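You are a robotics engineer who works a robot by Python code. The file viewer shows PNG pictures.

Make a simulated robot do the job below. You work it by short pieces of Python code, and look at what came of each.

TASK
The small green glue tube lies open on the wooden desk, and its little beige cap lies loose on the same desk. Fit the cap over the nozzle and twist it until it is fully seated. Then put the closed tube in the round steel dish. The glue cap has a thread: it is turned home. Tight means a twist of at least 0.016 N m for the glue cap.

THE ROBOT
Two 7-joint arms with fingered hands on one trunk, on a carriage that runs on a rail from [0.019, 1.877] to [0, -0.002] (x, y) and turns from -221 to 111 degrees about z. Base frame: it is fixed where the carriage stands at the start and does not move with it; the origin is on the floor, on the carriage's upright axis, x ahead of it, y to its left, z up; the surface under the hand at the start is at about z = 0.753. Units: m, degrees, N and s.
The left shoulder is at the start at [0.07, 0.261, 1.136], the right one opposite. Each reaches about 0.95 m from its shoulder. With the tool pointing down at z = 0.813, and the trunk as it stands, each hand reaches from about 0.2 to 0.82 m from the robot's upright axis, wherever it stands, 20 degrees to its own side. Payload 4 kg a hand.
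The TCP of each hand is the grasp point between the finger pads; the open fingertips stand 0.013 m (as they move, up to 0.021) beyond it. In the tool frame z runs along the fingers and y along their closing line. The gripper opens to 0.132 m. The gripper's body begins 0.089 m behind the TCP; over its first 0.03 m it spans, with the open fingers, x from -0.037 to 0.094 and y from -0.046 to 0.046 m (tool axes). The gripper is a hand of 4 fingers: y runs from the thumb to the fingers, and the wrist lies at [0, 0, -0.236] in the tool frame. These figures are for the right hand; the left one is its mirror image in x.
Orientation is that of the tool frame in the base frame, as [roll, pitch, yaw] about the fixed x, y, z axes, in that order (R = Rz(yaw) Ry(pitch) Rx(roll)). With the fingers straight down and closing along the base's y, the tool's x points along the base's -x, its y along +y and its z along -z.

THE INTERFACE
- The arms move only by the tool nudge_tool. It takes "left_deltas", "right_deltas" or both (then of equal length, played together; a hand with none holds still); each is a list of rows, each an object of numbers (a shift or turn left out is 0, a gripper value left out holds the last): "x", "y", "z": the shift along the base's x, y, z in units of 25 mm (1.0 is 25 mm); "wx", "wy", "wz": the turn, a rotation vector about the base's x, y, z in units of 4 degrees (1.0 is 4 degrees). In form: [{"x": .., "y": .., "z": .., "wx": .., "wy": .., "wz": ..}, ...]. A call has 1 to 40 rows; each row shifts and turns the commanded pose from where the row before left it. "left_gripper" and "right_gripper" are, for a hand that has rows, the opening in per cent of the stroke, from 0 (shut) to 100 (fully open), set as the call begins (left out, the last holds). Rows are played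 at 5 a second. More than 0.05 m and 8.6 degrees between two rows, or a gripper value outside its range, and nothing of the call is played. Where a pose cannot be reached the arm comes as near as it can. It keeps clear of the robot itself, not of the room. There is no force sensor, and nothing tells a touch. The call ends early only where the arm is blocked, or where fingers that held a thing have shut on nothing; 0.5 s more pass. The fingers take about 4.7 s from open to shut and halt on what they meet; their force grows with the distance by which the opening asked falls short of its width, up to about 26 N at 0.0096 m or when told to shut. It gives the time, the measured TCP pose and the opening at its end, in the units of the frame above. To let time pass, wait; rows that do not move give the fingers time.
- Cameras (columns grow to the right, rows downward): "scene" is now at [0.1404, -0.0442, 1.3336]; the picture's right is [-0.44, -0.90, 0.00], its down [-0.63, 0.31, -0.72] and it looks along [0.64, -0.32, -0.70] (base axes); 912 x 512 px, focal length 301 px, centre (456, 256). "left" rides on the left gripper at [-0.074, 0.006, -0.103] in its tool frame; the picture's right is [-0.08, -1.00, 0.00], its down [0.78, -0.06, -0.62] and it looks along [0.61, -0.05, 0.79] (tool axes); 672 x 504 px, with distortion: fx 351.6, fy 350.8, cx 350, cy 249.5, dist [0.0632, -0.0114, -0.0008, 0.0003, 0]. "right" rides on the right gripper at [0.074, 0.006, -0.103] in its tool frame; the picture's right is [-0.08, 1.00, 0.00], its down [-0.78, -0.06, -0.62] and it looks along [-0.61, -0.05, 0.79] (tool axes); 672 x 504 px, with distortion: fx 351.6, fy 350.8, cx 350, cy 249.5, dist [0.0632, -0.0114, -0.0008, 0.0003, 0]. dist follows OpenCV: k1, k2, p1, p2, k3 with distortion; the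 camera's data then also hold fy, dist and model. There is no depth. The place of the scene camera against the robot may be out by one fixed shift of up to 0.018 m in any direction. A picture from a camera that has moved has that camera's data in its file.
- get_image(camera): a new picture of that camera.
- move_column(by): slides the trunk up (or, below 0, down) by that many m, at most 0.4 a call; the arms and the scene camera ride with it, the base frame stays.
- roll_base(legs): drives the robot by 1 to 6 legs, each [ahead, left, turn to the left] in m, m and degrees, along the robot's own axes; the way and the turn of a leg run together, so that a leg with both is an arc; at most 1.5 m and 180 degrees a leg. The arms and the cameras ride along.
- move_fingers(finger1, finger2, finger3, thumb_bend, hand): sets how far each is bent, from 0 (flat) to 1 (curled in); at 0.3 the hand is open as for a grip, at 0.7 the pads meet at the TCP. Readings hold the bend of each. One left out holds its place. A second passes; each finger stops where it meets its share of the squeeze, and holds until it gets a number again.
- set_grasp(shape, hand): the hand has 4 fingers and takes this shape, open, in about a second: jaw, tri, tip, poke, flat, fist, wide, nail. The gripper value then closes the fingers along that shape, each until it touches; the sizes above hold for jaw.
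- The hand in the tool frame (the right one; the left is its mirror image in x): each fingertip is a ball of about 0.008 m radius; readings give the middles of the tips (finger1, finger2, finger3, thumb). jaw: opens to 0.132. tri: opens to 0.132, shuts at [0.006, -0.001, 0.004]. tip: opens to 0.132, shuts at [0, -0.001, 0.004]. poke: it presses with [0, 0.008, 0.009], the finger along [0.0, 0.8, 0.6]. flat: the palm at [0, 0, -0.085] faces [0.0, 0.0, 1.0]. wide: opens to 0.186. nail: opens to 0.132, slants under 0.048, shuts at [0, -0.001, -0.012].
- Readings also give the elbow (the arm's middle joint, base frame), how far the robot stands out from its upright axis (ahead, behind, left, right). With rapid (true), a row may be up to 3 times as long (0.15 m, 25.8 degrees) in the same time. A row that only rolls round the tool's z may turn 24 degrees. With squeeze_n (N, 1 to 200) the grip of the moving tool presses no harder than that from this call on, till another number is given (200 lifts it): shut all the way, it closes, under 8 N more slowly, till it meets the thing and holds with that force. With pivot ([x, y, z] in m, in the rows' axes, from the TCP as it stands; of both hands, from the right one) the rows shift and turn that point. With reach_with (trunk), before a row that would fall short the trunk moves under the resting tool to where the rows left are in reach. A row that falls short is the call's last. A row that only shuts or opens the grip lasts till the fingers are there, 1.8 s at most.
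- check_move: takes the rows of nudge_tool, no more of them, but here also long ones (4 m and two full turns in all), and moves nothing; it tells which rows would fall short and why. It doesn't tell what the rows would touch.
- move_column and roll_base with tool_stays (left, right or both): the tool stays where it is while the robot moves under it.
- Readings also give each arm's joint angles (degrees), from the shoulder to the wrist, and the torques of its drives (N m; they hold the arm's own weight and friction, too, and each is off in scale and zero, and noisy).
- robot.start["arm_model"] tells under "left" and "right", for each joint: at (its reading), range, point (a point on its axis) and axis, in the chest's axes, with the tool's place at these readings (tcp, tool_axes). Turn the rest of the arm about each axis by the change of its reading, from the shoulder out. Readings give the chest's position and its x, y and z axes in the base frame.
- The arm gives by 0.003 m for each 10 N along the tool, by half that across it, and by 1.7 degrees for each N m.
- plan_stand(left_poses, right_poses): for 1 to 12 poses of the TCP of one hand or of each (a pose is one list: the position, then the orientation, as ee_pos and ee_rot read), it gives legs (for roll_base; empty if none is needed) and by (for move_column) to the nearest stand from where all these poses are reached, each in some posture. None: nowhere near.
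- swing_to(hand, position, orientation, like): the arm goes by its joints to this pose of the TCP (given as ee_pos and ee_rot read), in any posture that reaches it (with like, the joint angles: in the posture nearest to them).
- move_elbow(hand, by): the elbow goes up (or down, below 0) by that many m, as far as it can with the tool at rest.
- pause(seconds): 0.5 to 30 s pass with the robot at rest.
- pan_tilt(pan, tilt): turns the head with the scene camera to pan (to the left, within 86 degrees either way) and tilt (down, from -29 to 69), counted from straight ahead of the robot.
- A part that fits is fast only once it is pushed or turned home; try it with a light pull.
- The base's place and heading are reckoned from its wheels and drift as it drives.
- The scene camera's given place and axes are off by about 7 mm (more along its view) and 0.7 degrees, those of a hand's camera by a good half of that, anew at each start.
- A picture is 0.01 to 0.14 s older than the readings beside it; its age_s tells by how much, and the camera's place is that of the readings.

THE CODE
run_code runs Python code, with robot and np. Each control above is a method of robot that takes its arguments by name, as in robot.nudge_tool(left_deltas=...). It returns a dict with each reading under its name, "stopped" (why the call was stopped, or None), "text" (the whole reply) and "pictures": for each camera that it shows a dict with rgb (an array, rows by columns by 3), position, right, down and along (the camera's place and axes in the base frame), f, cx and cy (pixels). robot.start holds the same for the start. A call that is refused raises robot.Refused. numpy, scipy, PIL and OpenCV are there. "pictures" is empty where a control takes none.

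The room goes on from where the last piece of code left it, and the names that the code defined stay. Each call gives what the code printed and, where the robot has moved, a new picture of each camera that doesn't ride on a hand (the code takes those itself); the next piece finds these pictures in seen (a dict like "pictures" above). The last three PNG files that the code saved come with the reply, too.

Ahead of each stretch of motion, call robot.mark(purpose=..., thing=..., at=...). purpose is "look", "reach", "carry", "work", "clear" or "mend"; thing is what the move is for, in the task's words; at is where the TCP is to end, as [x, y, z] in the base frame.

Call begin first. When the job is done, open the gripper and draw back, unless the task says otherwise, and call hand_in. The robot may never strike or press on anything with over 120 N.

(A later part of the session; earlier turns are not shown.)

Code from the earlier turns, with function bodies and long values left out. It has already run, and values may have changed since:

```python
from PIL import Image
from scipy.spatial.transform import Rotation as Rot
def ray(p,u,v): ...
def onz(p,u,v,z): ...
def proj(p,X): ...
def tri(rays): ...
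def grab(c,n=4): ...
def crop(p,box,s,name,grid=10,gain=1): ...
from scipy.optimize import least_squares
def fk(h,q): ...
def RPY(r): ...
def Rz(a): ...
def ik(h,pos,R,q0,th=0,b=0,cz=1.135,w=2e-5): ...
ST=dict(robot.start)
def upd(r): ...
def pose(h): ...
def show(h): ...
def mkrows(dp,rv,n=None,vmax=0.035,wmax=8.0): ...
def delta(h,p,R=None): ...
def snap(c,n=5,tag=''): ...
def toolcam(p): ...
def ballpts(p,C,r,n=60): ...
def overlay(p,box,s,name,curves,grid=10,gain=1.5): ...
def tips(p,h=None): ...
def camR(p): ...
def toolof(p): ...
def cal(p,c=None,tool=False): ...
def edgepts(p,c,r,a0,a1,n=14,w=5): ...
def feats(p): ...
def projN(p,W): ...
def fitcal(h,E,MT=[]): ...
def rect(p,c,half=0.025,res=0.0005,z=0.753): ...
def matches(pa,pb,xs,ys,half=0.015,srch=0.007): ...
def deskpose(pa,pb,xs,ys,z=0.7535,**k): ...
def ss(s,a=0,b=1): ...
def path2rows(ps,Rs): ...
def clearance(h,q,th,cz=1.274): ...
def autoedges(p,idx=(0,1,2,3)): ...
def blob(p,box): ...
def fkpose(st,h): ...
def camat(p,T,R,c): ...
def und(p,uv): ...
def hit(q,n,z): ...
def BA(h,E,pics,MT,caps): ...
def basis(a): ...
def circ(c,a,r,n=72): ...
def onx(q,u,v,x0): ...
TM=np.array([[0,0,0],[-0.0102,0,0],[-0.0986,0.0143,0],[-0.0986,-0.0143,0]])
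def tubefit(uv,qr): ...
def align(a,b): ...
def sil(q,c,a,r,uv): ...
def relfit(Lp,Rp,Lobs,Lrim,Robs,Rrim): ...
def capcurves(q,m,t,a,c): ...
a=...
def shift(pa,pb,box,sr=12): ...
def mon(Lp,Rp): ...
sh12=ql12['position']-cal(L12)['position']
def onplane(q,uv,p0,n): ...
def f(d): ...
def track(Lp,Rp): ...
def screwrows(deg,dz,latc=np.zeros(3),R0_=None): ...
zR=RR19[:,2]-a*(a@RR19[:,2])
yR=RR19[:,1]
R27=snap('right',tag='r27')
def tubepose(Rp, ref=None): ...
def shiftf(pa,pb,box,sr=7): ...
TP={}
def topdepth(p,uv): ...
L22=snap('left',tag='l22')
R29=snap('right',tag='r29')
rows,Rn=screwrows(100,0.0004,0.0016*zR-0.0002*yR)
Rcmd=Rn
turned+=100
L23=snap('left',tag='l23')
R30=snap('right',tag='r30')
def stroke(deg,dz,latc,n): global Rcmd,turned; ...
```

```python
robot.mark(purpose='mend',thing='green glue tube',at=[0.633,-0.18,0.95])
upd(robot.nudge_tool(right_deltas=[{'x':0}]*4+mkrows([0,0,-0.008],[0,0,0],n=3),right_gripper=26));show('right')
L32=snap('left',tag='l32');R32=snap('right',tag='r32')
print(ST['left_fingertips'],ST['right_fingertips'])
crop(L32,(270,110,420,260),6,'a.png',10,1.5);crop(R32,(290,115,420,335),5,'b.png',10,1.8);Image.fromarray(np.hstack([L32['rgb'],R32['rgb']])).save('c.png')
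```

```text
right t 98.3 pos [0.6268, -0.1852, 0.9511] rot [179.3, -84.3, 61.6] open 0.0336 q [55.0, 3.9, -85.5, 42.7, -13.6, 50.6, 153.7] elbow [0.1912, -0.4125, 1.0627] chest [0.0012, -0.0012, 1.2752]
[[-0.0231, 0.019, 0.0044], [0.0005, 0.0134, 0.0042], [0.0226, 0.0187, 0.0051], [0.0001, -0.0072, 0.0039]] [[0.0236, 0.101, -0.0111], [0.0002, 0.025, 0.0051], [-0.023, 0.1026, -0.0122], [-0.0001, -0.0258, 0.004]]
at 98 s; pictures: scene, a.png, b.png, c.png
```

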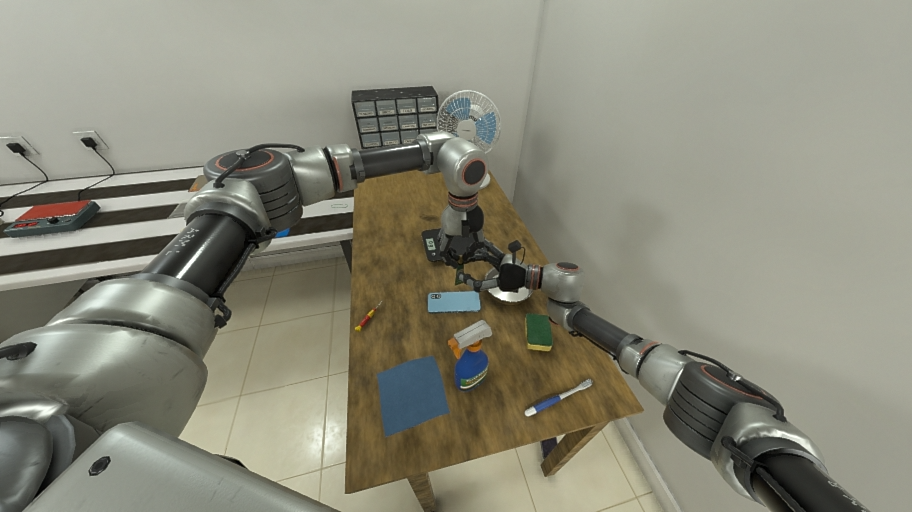

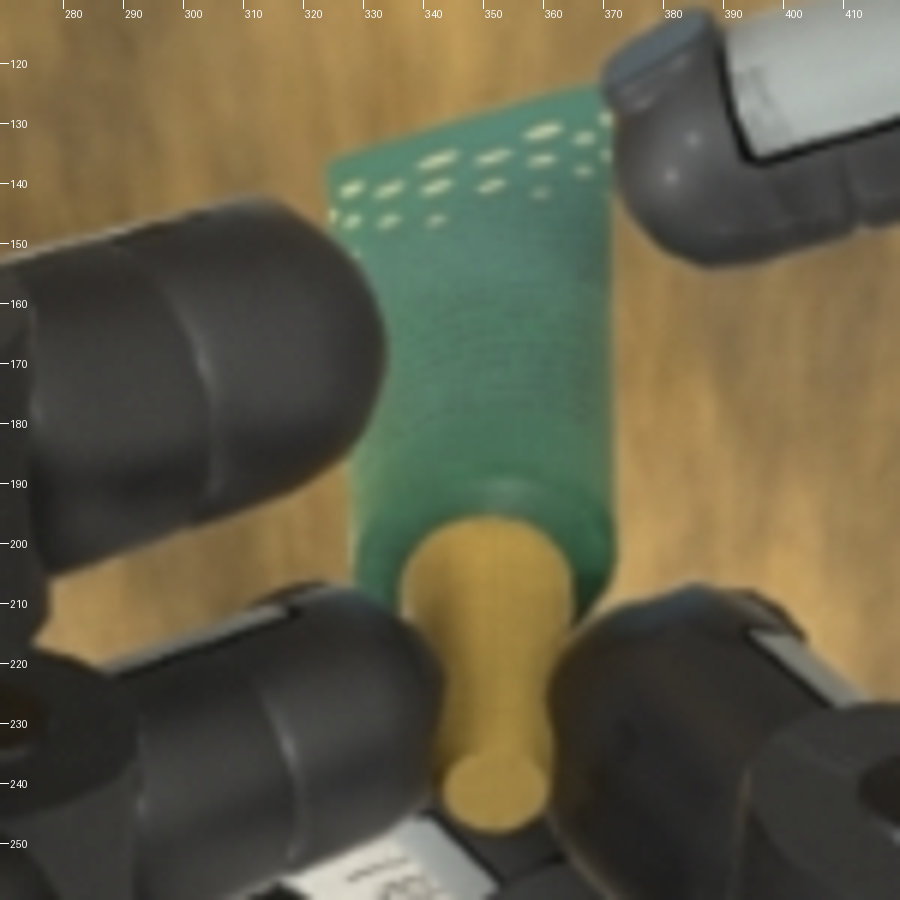

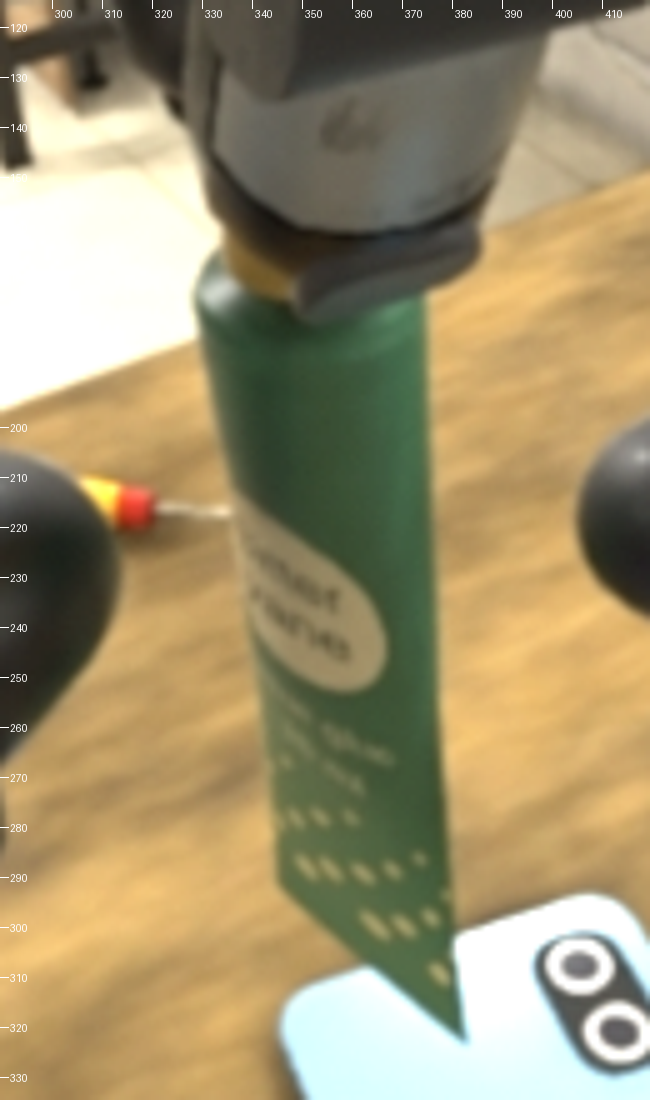

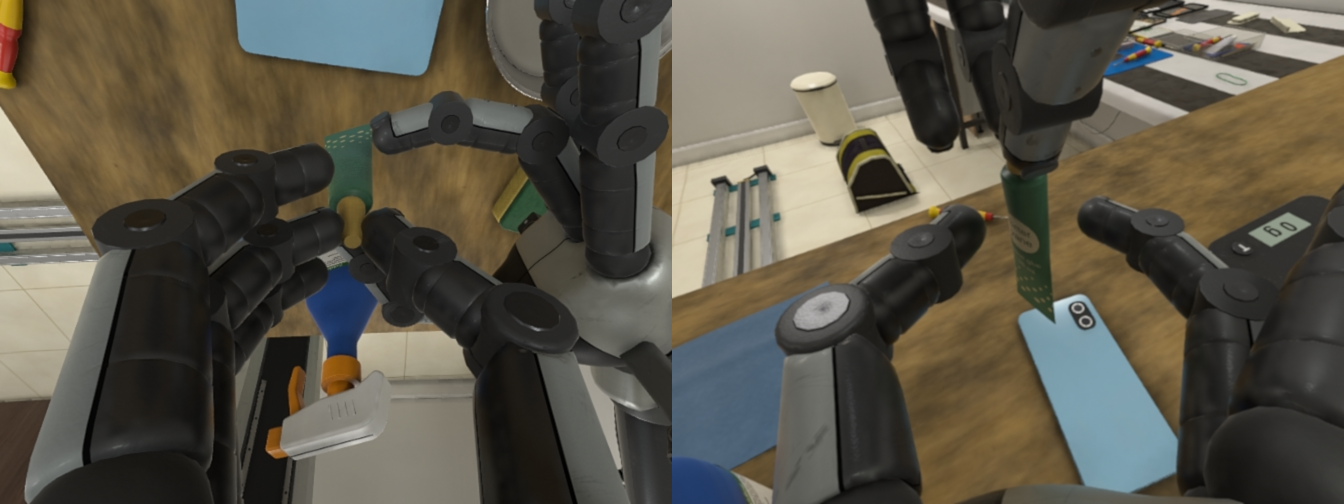

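```python
ql,qr=cal(L32),cal(R32);TRn,RRn=toolof(R32);TLn,RLn=toolof(L32)
f2=TRn+RRn@np.array(ST['right_fingertips'][1])
def f(x):
    q=dict(ql);q['position']=ql['position']+x[6:9]
    Rm=RRn@Rot.from_rotvec(x[3:6]).as_matrix();t_=TRn+RRn@x[:3];a_=Rm[:,0];W=TM@Rm.T+t_
    r=[(projN(q,[t_+0.0066*a_,W[2],W[3]])-[(352.2,241.3),(371,122.7),(323.6,136.2)]).ravel(),(projN(qr,W[2:])-[(382.6,323),(345,291.3)]).ravel()]
    r.append(sil(q,t_-0.0148*a_,a_,0.0056,np.array([(336.5,207),(339.5,200.3),(345,196.3),(351,195.3),(358,197),(363,201.5),(365,207)]))*0.5)
    r.append(sil(qr,t_-0.0148*a_,a_,0.0056,np.array([(334.5,167),(338,172),(346,174.7)])))
    r.append([(np.linalg.norm(np.cross(f2-ray(q,*uv)[0],ray(q,*uv)[1]))-0.0077)/0.0008 for uv in [(372,139),(375.5,147.5),(381,152.3),(389,154.2)]])
    return np.r_[np.concatenate(r)/0.5,(x[6:9]-sh12)/0.002]
s=least_squares(f,np.r_[0.037,-0.001,0.005,-1,0.09,0,sh12],x_scale=[1e-3]*3+[1e-2]*3+[1e-3]*3);x=s.x
Rm=Rot.from_rotvec(x[3:6]).as_matrix();print(x[:3]*1e3,x[6:]*1e3,s.cost);print(Rm)
print('twist',np.degrees(np.arctan2(Rm[2,1],Rm[1,1])),'axis world',RRn@Rm[:,0])
g=x[:3]-Rm[:,0]*x[0]/Rm[0,0];print('axis at pads (right tool) mm',g*1e3)
tW=TRn+RRn@x[:3];aW=RRn@Rm[:,0];gW=TRn+RRn@g;shL=x[6:9]
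print('in left tool: tip',RLn.T@(tW-TLn-shL)*1e3,'axis',RLn.T@aW)
```

```text
[36.248  -1.1128  6.6778] [-0.4225 -0.1075 -1.0376] 3.633459625134784
[[ 0.992  -0.0947  0.0837]
 [-0.0012  0.6553  0.7554]
 [-0.1264 -0.7494  0.6499]]
twist -48.83304471251531 axis world [-0.0143 -0.0211  0.9997]
axis at pads (right tool) mm [ 0.     -1.069  11.2973]
in left tool: tip [-0.8164  3.3089  3.8564] axis [ 0.0157 -0.0317 -0.9994]
at 98 s; pictures: none, as the robot has not moved
```

```python
a0=a.copy();a=aW.copy();capmid=RLn.T@(tW-TLn-shL)
rowsL,Rn=screwrows(41,0)
rowsR=mkrows(RRn@np.array([0,-0.0003,0.0075]),[0,0,0],n=len(rowsL))
upd(robot.nudge_tool(left_deltas=rowsL,right_deltas=rowsR));Rcmd=Rn;show('left');show('right')
L33=snap('left',tag='l33');R33=snap('right',tag='r33')
print(ST['left_fingertips'],ST['right_fingertips'])
crop(L33,(270,90,420,280),5,'a.png',10,1.5);crop(R33,(290,115,420,345),5,'b.png',10,1.8);
```

```text
left t 100.0 pos [0.6292, -0.1779, 0.9907] rot [-179.3, -1.0, 130.8] open 0.0203 q [86.5, 29.6, -92.1, 70.4, -90.6, 85.9, -67.2] elbow [0.5636, 0.1425, 1.2533] chest [0.0012, -0.0013, 1.2752]
right t 100.0 pos [0.6311, -0.1807, 0.9505] rot [179.2, -84.2, 61.7] open 0.0336 q [55.1, 2.8, -85.7, 41.5, -13.4, 50.6, 153.5] elbow [0.1927, -0.4073, 1.0608] chest [0.0012, -0.0013, 1.2752]
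[[-0.0231, 0.019, 0.0044], [0.0005, 0.0134, 0.0042], [0.0226, 0.0187, 0.0051], [0.0001, -0.0072, 0.0039]] [[0.0236, 0.101, -0.0111], [0.0002, 0.025, 0.0051], [-0.023, 0.1026, -0.0122], [-0.0001, -0.0258, 0.004]]
at 100 s; pictures: scene, a.png, b.png
```

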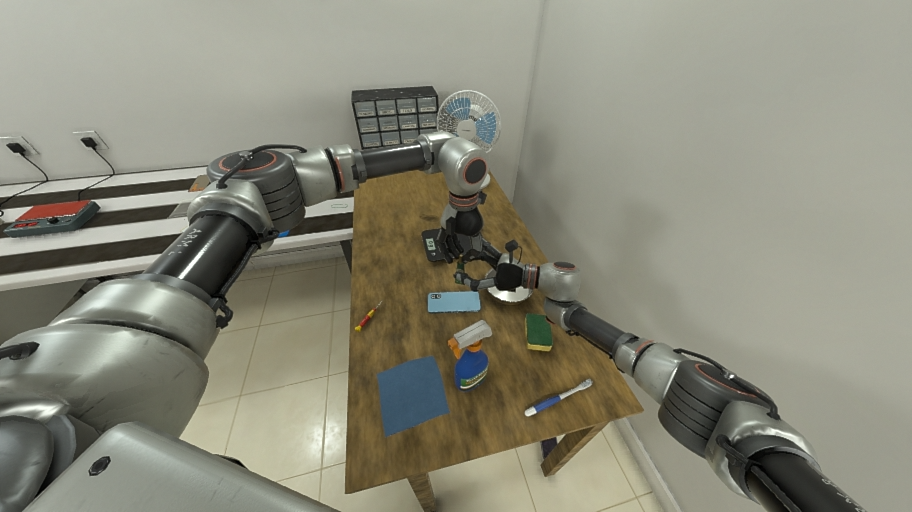

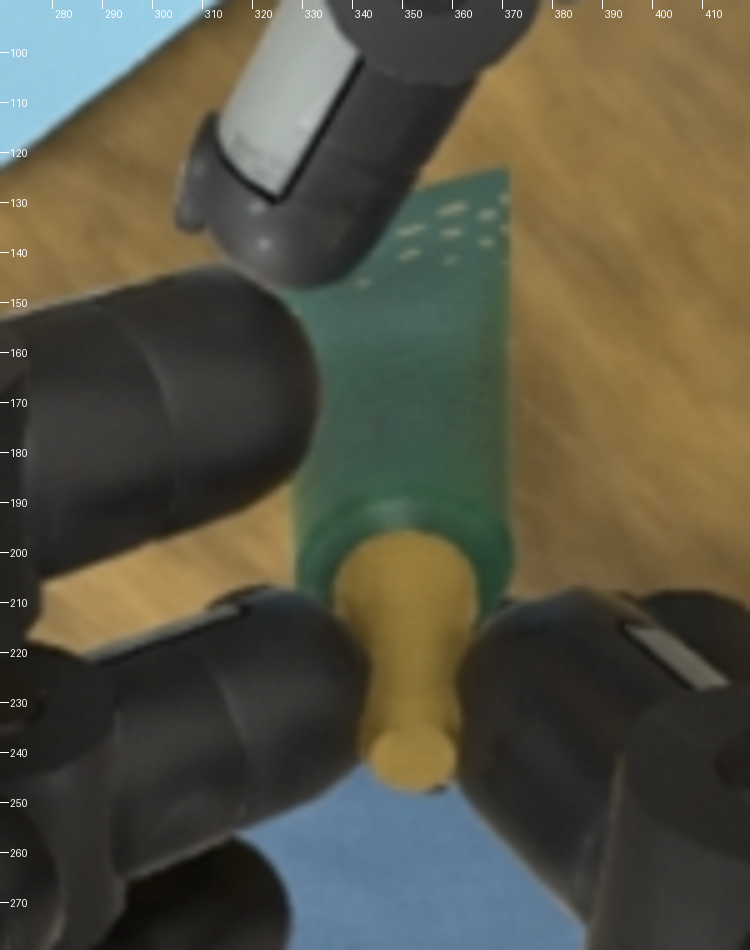

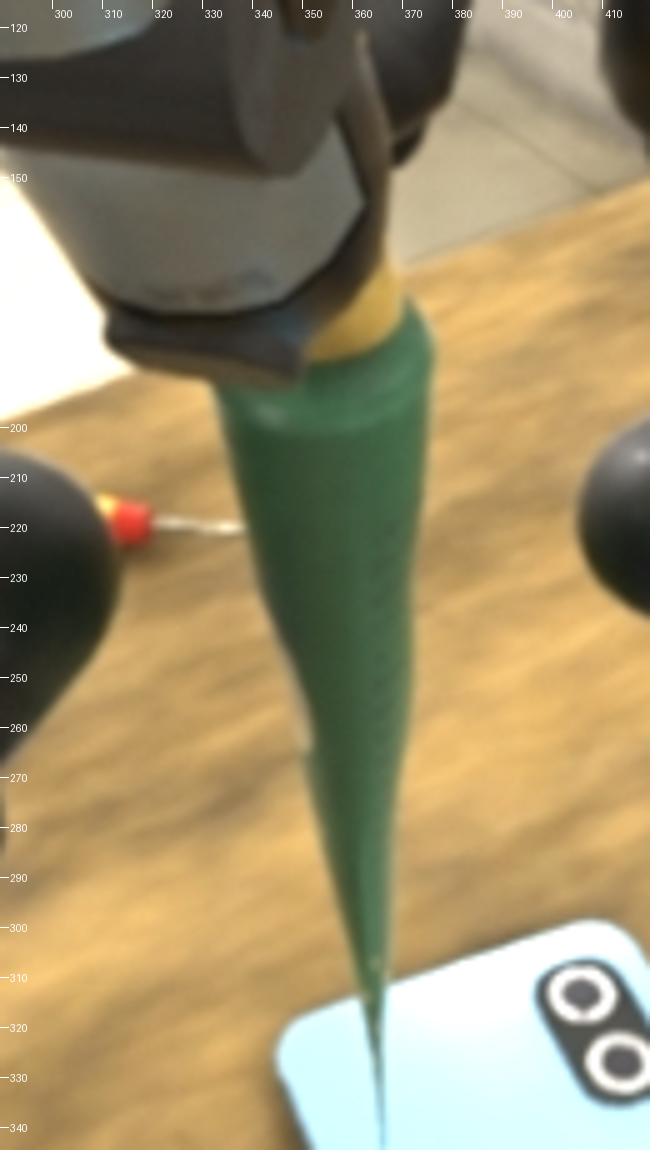

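```python
upd(robot.nudge_tool(right_deltas=[{'x':0}],right_gripper=0,squeeze_n=12));show('right')
L34=snap('left',tag='l34');R34=snap('right',tag='r34')
print(ST['left_fingertips'],ST['right_fingertips']);print(ST['left_joint torques'],ST['right_joint torques'])
crop(L34,(270,90,420,280),5,'a.png',10,1.5);crop(R34,(290,115,420,355),5,'b.png',10,1.8);
```

```text
right t 101.9 pos [0.6312, -0.1803, 0.9504] rot [179.2, -84.2, 61.7] open 0.0069 q [55.1, 2.8, -85.7, 41.5, -13.4, 50.6, 153.5] elbow [0.1927, -0.4073, 1.0608] chest [0.0012, -0.0011, 1.2752]
[[-0.0231, 0.019, 0.0044], [0.0005, 0.0134, 0.0042], [0.0226, 0.0187, 0.0051], [0.0001, -0.0072, 0.0039]] [[0.0228, 0.0897, -0.0017], [0.0001, 0.0103, 0.0049], [-0.0234, 0.0936, -0.0052], [0.0009, -0.0132, 0.0032]]
[24.52, 1.47, 8.83, -2.29, 0.88, 0.09, 0.28] [22.04, -2.59, 6.54, 3.02, 0.9, 0.33, -0.18]
at 102 s; pictures: scene, a.png, b.png
```

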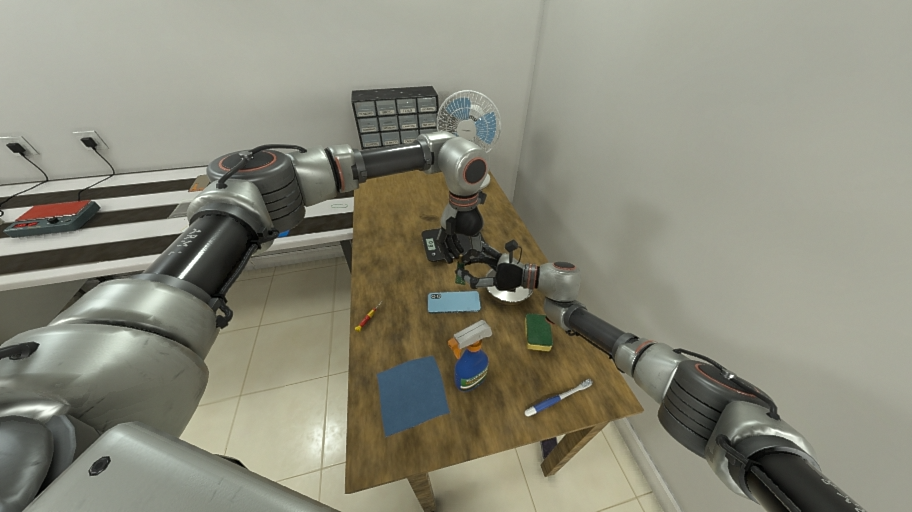

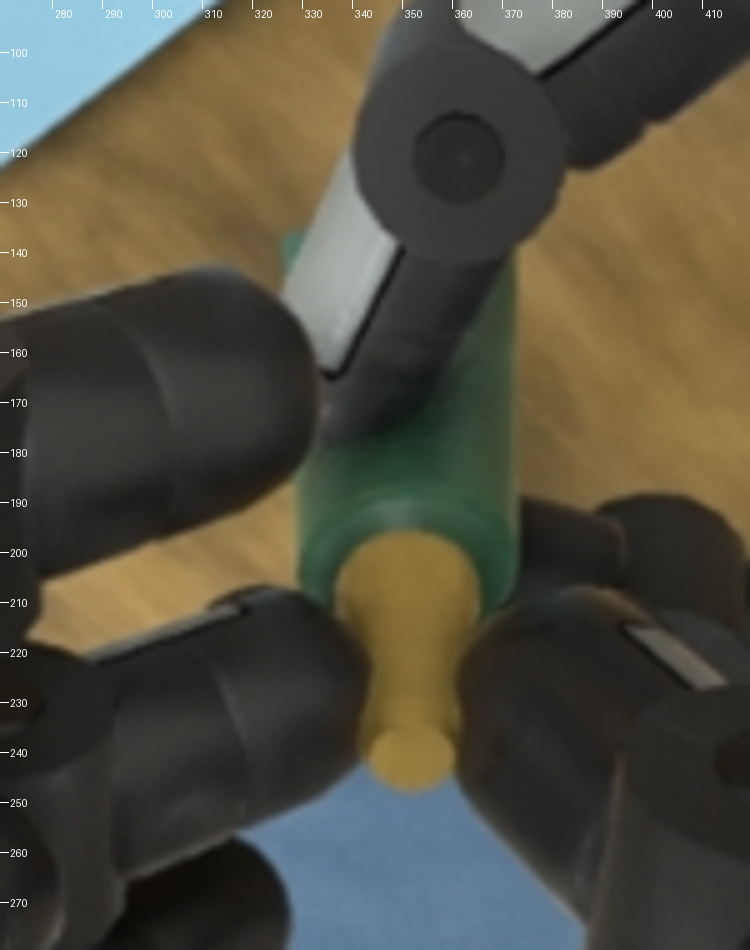

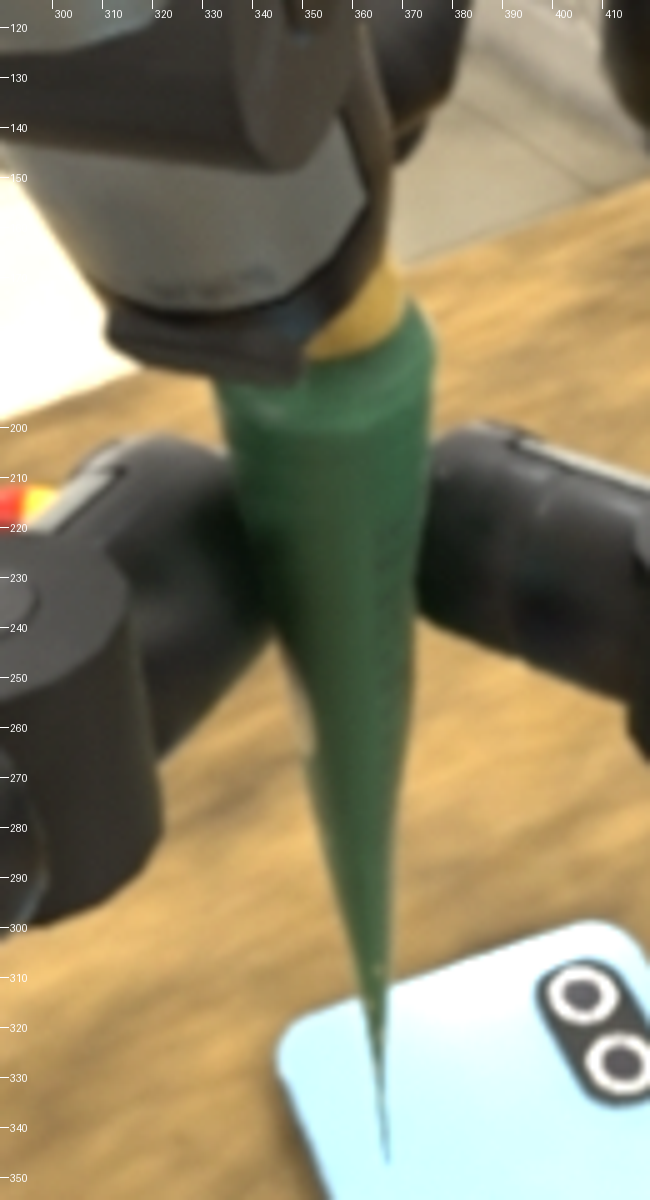

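```python
robot.mark(purpose='work',thing='beige cap',at=[0.629,-0.178,0.9905])
rows,Rn=screwrows(20,0.0001)
upd(robot.nudge_tool(left_deltas=rows));Rcmd=Rn;show('left')
L35=snap('left',tag='l35');R35=snap('right',tag='r35')
print(ST['left_fingertips'],ST['right_fingertips']);print(ST['left_joint torques'],ST['right_joint torques'])
Image.fromarray(np.hstack([np.array(crop(p,(300,100,410,270),5,None,10,1.6)) for p in (L34,L35)])).save('a.png')
Image.fromarray(np.hstack([np.array(crop(p,(305,150,410,355),5,None,10,1.8)) for p in (R34,R35)])).save('b.png')
```

```text
left t 103.1 pos [0.6307, -0.1778, 0.9907] rot [-179.3, -1.3, 110.7] open 0.0203 q [86.6, 29.2, -92.2, 69.9, -90.7, 86.7, -87.1] elbow [0.5685, 0.1444, 1.2539] chest [0.0011, -0.0012, 1.2752]
[[-0.0231, 0.019, 0.0044], [0.0005, 0.0134, 0.0042], [0.0226, 0.0187, 0.0051], [0.0001, -0.0072, 0.0039]] [[0.0238, 0.0833, 0.0018], [0.0001, 0.0103, 0.0049], [-0.0231, 0.0784, 0.003], [0.0009, -0.0132, 0.0032]]
[24.72, 1.57, 8.72, -1.39, 0.89, -0.2, 0.19] [21.95, -2.31, 6.77, 3.14, 0.98, 0.31, -0.19]
at 103 s; pictures: scene, a.png, b.png
```

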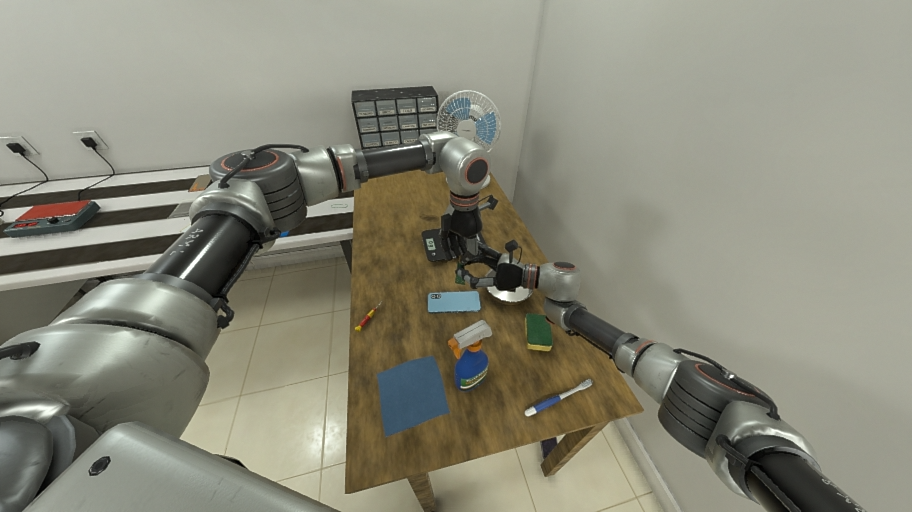

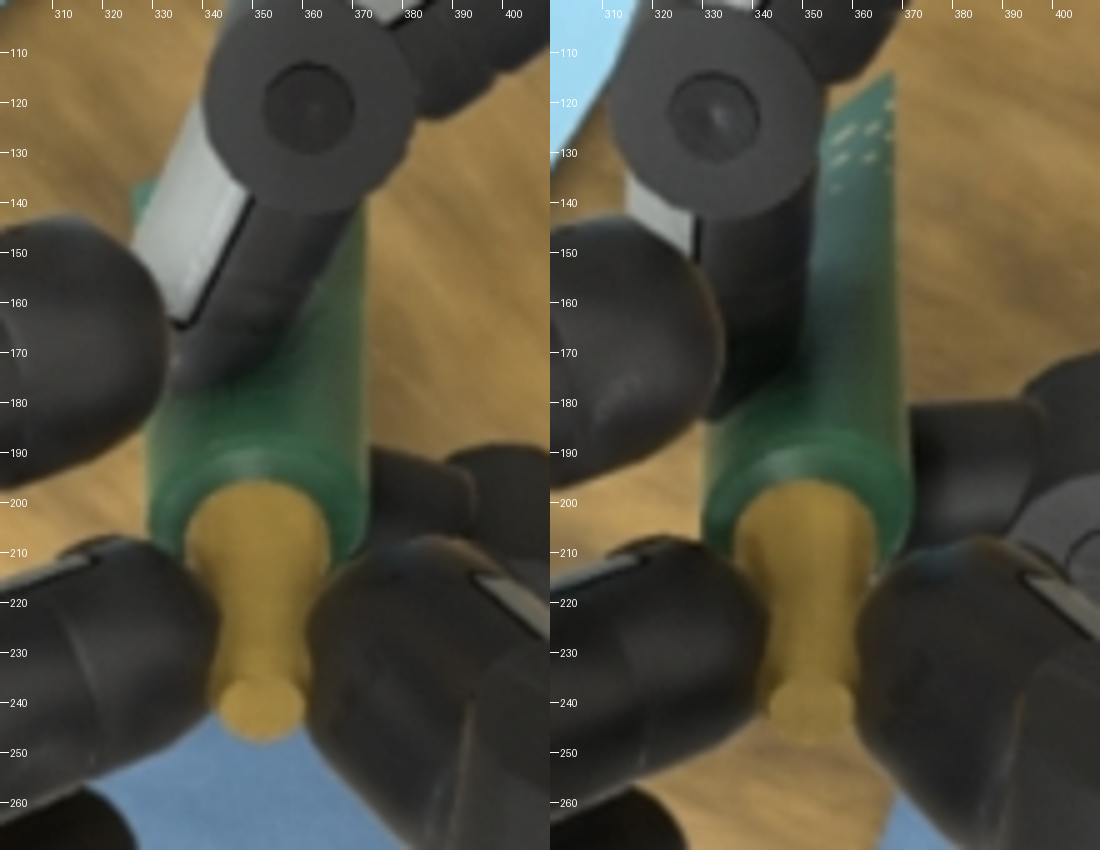

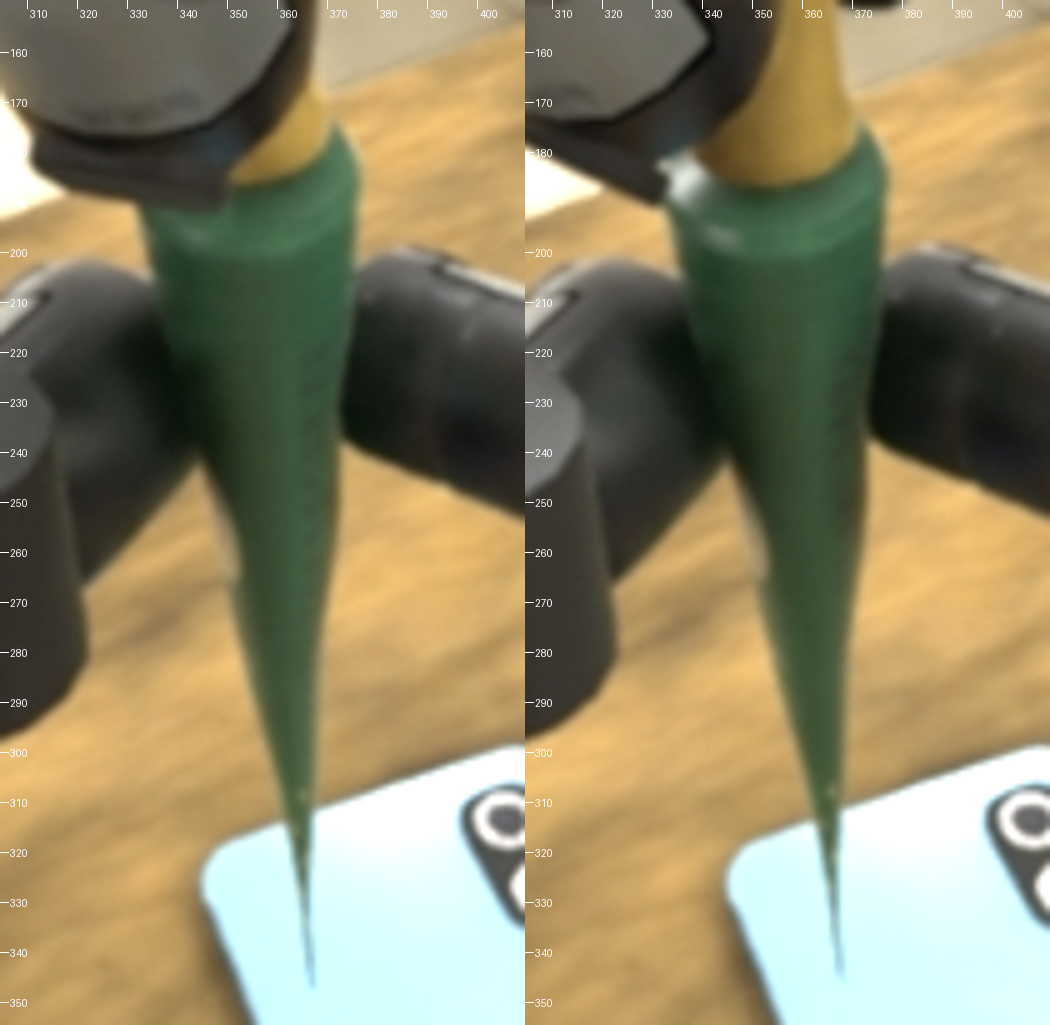

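```python
print('shoulder',shiftf(R34,R35,(352,172,380,204),4),'tail',shiftf(R34,R35,(356,316,376,352),4))
capmid=np.array([-0.0006,0.003,0.004]);a=(a+a0)/2;a/=np.linalg.norm(a)
rows,Rn=screwrows(45,0.0002)
upd(robot.nudge_tool(left_deltas=rows));Rcmd=Rn;show('left')
L36=snap('left',tag='l36');R36=snap('right',tag='r36')
print(ST['left_fingertips'],ST['right_fingertips']);print(ST['left_joint torques'],ST['right_joint torques'])
Image.fromarray(np.hstack([np.array(crop(p,(300,100,410,270),5,None,10,1.6)) for p in (L35,L36)])).save('a.png')
Image.fromarray(np.hstack([np.array(crop(p,(305,100,410,355),4,None,10,1.8)) for p in (R35,R36)])).save('b.png')
```

```text
shoulder [0.75   0.25   0.7211] tail [ 0.6875 -0.4375  0.993 ]
left t 104.8 pos [0.6303, -0.1732, 0.9905] rot [-179.0, -1.5, 65.5] open 0.0205 q [86.8, 29.3, -92.5, 70.6, -91.6, 87.1, -131.7] elbow [0.5647, 0.1437, 1.2558] chest [0.0013, -0.0011, 1.2752]
[[-0.0231, 0.019, 0.0044], [0.0005, 0.0134, 0.0042], [0.0226, 0.0187, 0.0051], [0.0001, -0.0072, 0.0039]] [[0.0238, 0.0833, 0.0018], [0.0002, 0.0112, 0.0043], [-0.0231, 0.0784, 0.003], [0.0009, -0.0132, 0.0032]]
[25.21, 0.04, 9.6, -1.87, 0.9, 0.03, 0.33] [22.29, -2.49, 7.21, 1.89, 0.93, 0.35, -0.17]
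at 105 s; pictures: scene, a.png, b.png
```

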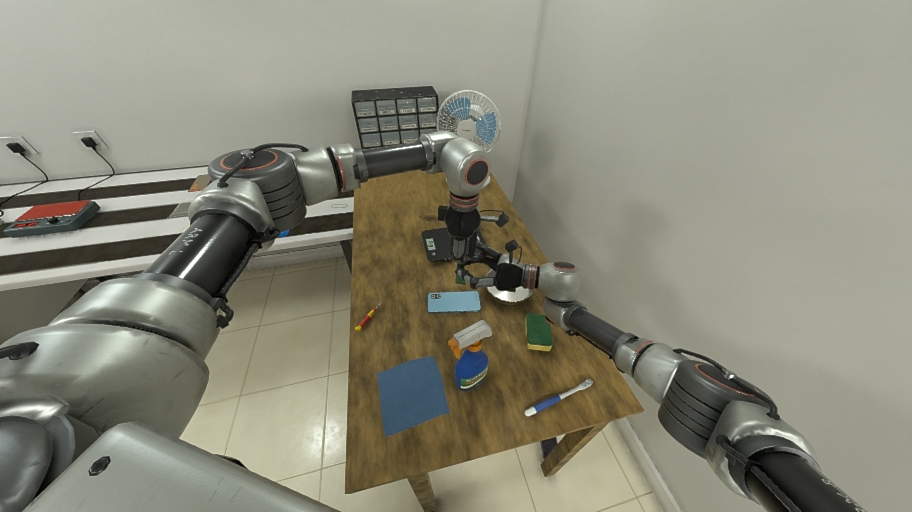

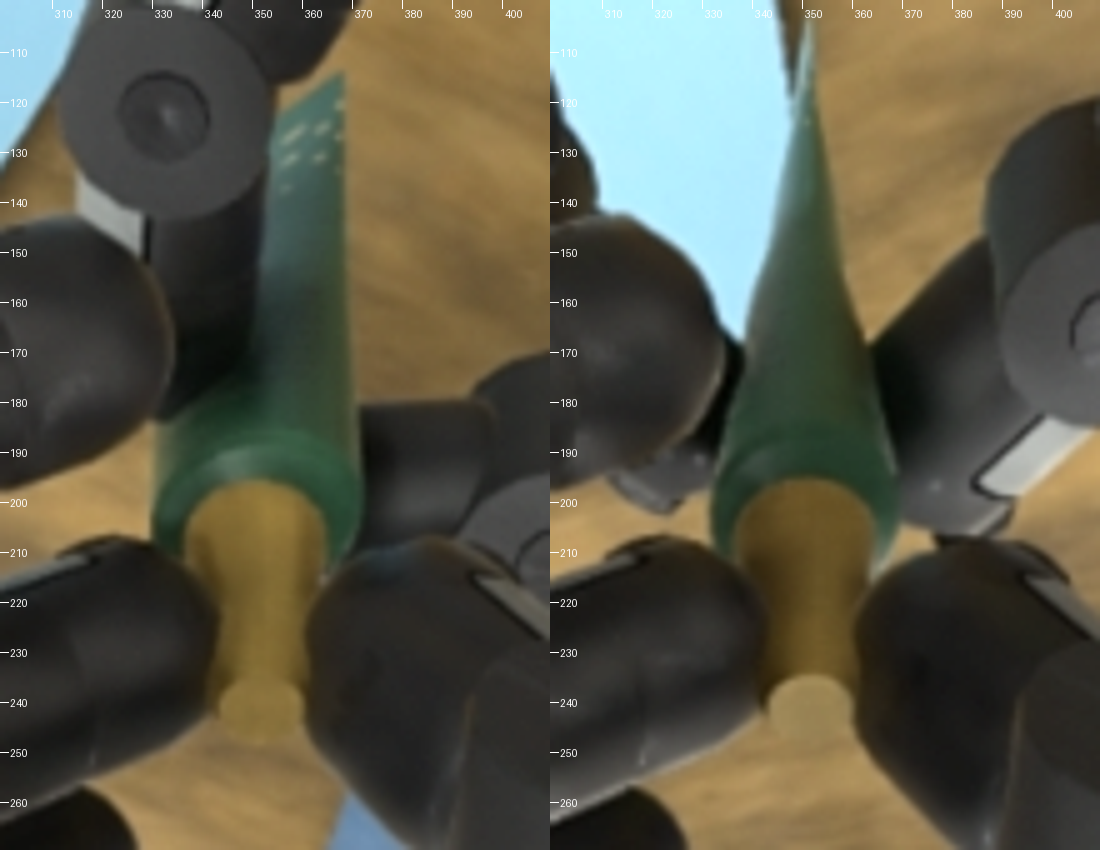

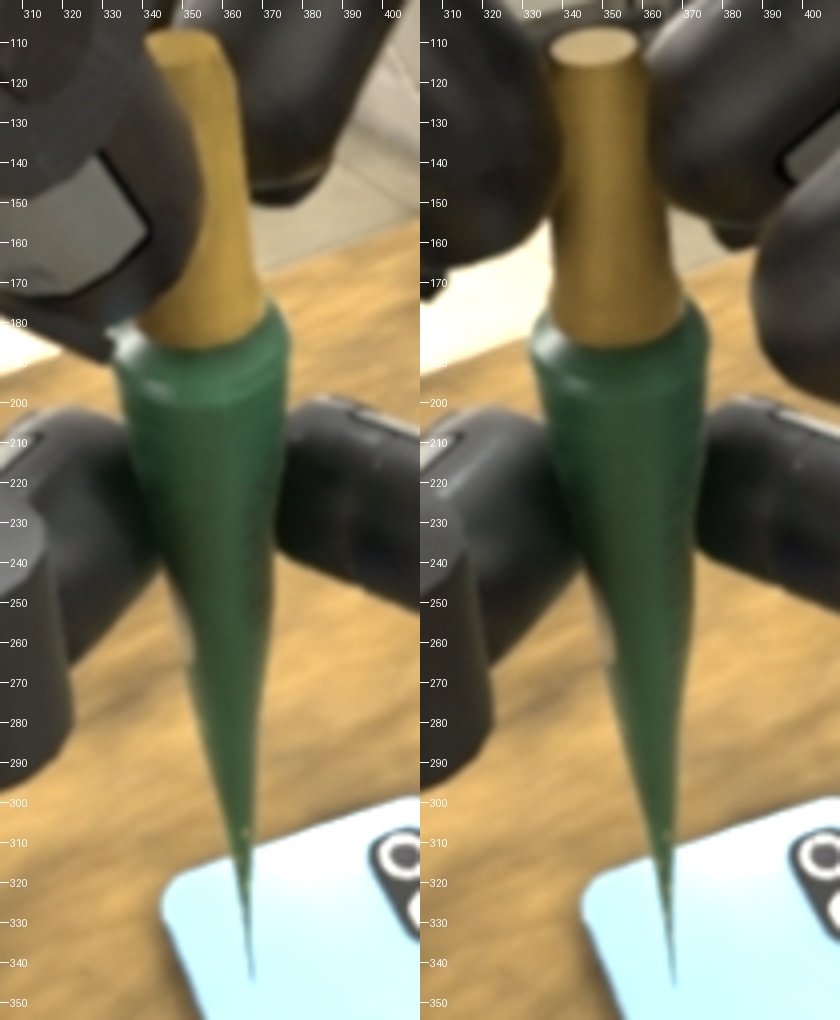

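```python
def centre(p,v0,v1,u0,u1,mode):
    im=p['rgb'][v0:v1,u0:u1].astype(float)
    g=im[...,0] if mode=='wood' else im[...,2]
    g=(g/255)**2.2;out=[]
    for row in g:
        bg=np.linspace(row[:3].mean(),row[-3:].mean(),len(row));w=np.clip(1-row/bg,0,None);w=np.clip((w-0.1)/0.5,0,1)
        out.append((w*np.arange(u0,u1)).sum()/w.sum())
    return np.mean(out)
def edgev(p,u0,u1,v0,v1,fn):
    im=p['rgb'][v0:v1,u0:u1].astype(float);g=fn(im).mean(1);d=np.abs(np.diff(g));d=np.clip(d-0.15*d.max(),0,None);return (d*(np.arange(v0,v1-1)+.5)).sum()/d.sum()
def fine(p):
    print(p['tag'],'axis250',round(centre(p,244,256,338,382,'wood'),2),'axis290',round(centre(p,284,298,349,376,'wood'),2),'edge',round(centre(p,328,340,358,376,'blue'),2),
      'rim',round(edgev(p,352,359,182,192,lambda im:im[...,0]-im[...,1]),2),'dots',shiftf(R34,p,(358,304,370,319),3),'shoulder',round(edgev(p,372,375,172,186,lambda im:im[...,0]-im[...,1]),2))
for p in (R33,R34,R35,R36): fine(p)
Image.fromarray(np.hstack([np.array(crop(p,(325,160,385,210),10,None,10,1.8)) for p in (R35,R36)])).save('a.png')
Image.fromarray(np.hstack([np.array(crop(p,(338,228,366,254),14,None,10,2.0)) for p in (L34,L35,L36)])).save('b.png')
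```

```text
r33 axis250 359.78 axis290 361.72 edge 365.54 rim 186.93 dots [-0.4375 -0.25    0.9844] shoulder 177.22
r34 axis250 359.52 axis290 361.87 edge 365.7 rim 186.6 dots [0. 0. 1.] shoulder 176.78
r35 axis250 360.06 axis290 362.62 edge 366.51 rim 186.98 dots [ 0.6875 -0.375   0.9959] shoulder 176.58
r36 axis250 360.12 axis290 362.81 edge 366.95 rim 186.39 dots [ 1.     -0.3125  0.9964] shoulder 176.22
at 105 s; pictures: a.png, b.png
```

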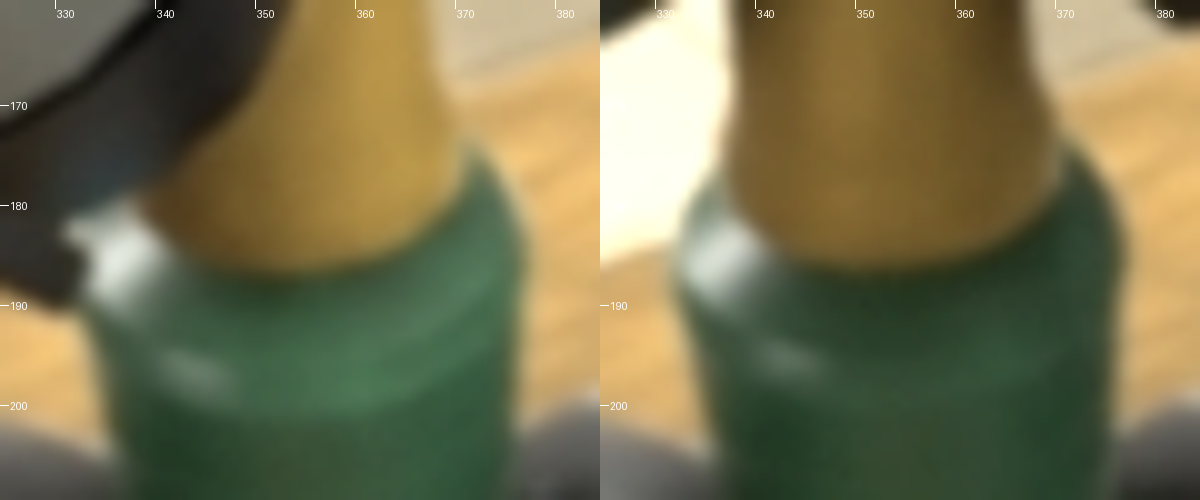

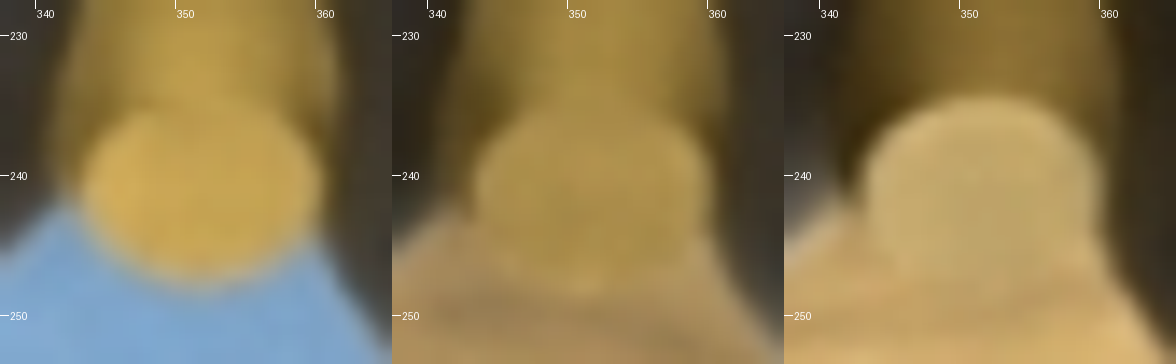

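```python
a=a0.copy()
rows,Rn=screwrows(36,0.0002,0.0003*yR)
upd(robot.nudge_tool(left_deltas=rows));Rcmd=Rn;show('left')
L37=snap('left',tag='l37');R37=snap('right',tag='r37');fine(R37)
print(ST['left_fingertips'],ST['right_fingertips']);print(ST['left_joint torques'],ST['right_joint torques'])
Image.fromarray(np.hstack([np.array(crop(p,(300,90,410,270),5,None,10,1.6)) for p in (L36,L37)])).save('a.png')
Image.fromarray(np.hstack([np.array(crop(p,(305,100,410,355),4,None,10,1.8)) for p in (R36,R37)])).save('b.png')
```

```text
left t 106.5 pos [0.6313, -0.1726, 0.9902] rot [-179.5, -1.6, 29.7] open 0.0205 q [87.2, 29.8, -93.4, 72.1, -92.3, 85.7, -166.5] elbow [0.5652, 0.1458, 1.2563] chest [-0.0001, -0.0017, 1.2769]
r37 axis250 359.9 axis290 362.59 edge 366.47 rim 185.44 dots [ 0.5625 -0.375   0.995 ] shoulder 178.92
[[-0.0231, 0.019, 0.0044], [0.0004, 0.0134, 0.004], [0.0226, 0.0187, 0.0051], [0.0001, -0.0072, 0.0039]] [[0.0238, 0.0833, 0.0018], [0.0003, 0.0106, 0.0049], [-0.0231, 0.0784, 0.003], [0.0009, -0.0132, 0.0032]]
[25.43, 0.42, 8.16, -1.58, 0.88, 0.01, 0.26] [22.25, -2.81, 6.0, 2.89, 0.86, 0.25, -0.23]
at 106 s; pictures: scene, a.png, b.png
```

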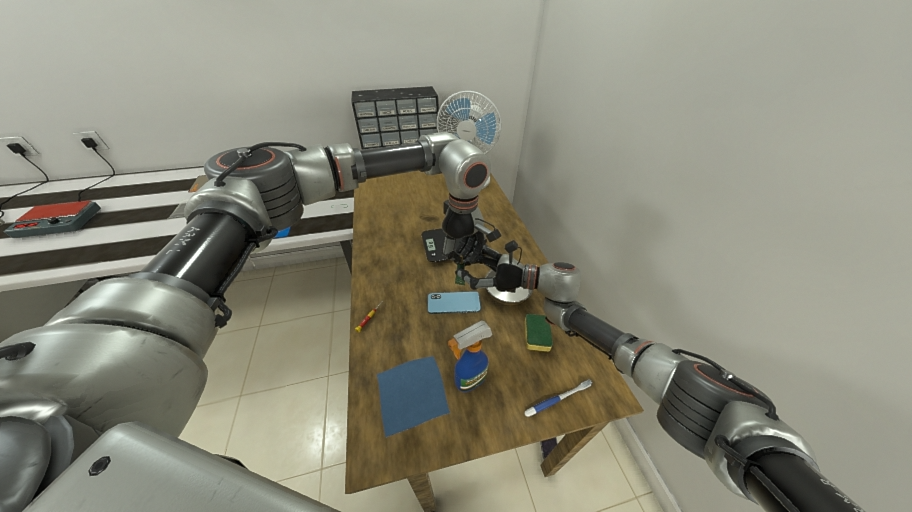

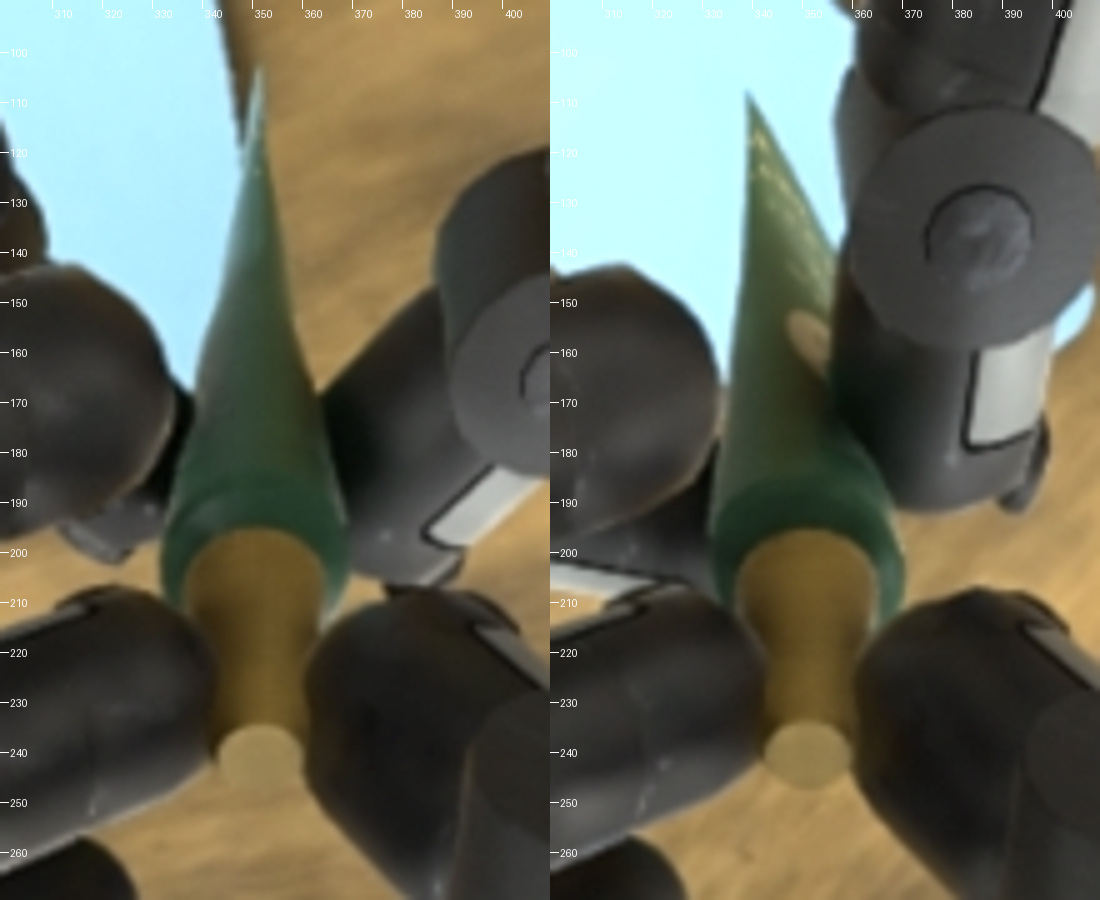

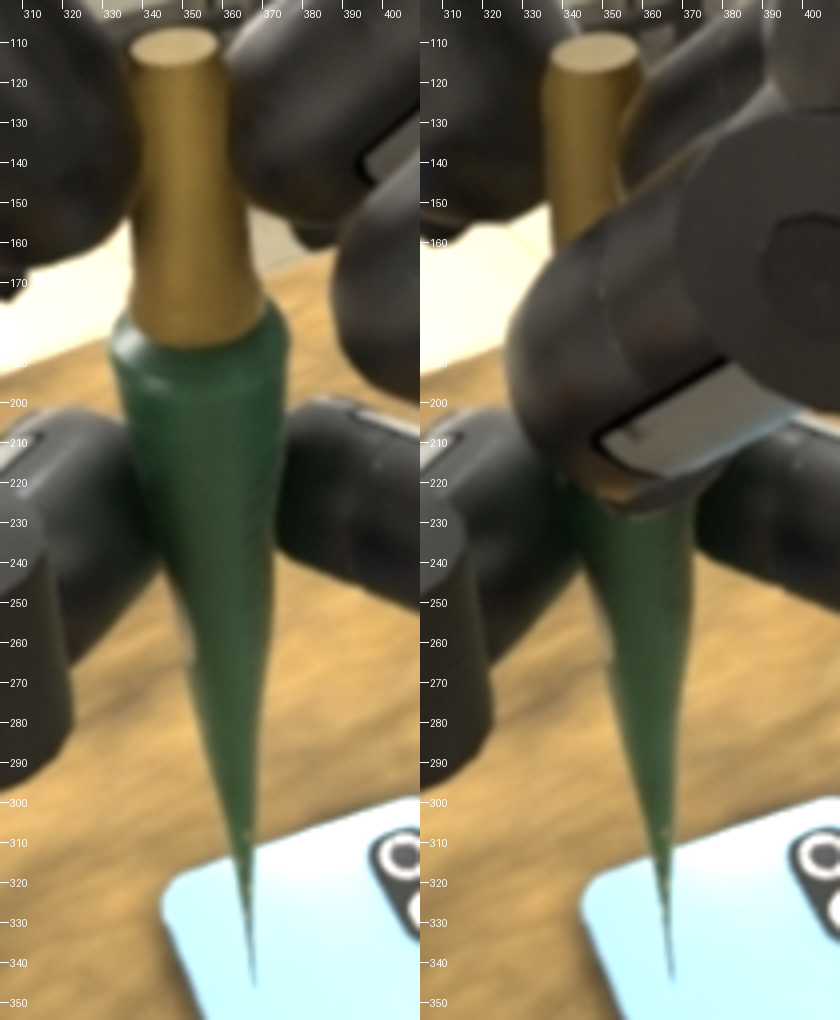

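```python
n=14;w=np.ones(n);w[0]=w[-1]=0.33;w[1]=w[-2]=0.67;K=np.r_[0,np.cumsum(w)/w.sum()]
az=-Rcmd[:,2];print(az,a0)
Rs=[Rot.from_rotvec(az*np.radians(212)*k).as_matrix()@Rcmd for k in K]
ps=[-(R_@capmid) for R_ in Rs]
rows=[{'x':0}]*4+path2rows(ps,Rs)
print(robot.check_move(left_deltas=rows)['text'][:100])
upd(robot.nudge_tool(left_deltas=rows,left_gripper=17,squeeze_n=10));Rcmd=Rs[-1];show('left')
L38=snap('left',tag='l38');R38=snap('right',n=8,tag='r38');fine(R38)
print(ST['left_fingertips'],ST['right_fingertips'])
crop(L38,(300,90,410,270),6,'a.png',10,1.6)
Image.fromarray(np.hstack([np.array(crop(p,(305,100,410,355),4,None,10,1.8)) for p in (R36,R38)])).save('b.png')
```

```text
[-0.0248 -0.0269  0.9993] [0.0037 0.0115 0.9999]
every row is in reach
left fingertips at the last pose, as now bent (base frame): [[0.629, -0.148, 0
left t 110.4 pos [0.6337, -0.177, 0.9914] rot [-179.5, 2.3, -118.1] open 0.0221 q [86.1, 28.9, -90.9, 70.6, -94.2, 87.6, 45.1] elbow [0.5641, 0.142, 1.2543] chest [0.0, 0.0002, 1.277]
r38 axis250 360.05 axis290 362.43 edge 366.02 rim 187.88 dots [ 0.375  -0.25    0.9945] shoulder 175.86
[[-0.0228, 0.0195, 0.0046], [0.0001, 0.0193, 0.0063], [0.0226, 0.0199, 0.0053], [0.0002, -0.0215, 0.004]] [[0.0238, 0.0833, 0.0018], [-0.0006, 0.0106, 0.005], [-0.0231, 0.0784, 0.003], [0.0009, -0.0132, 0.0032]]
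at 110 s; pictures: scene, a.png, b.png
```

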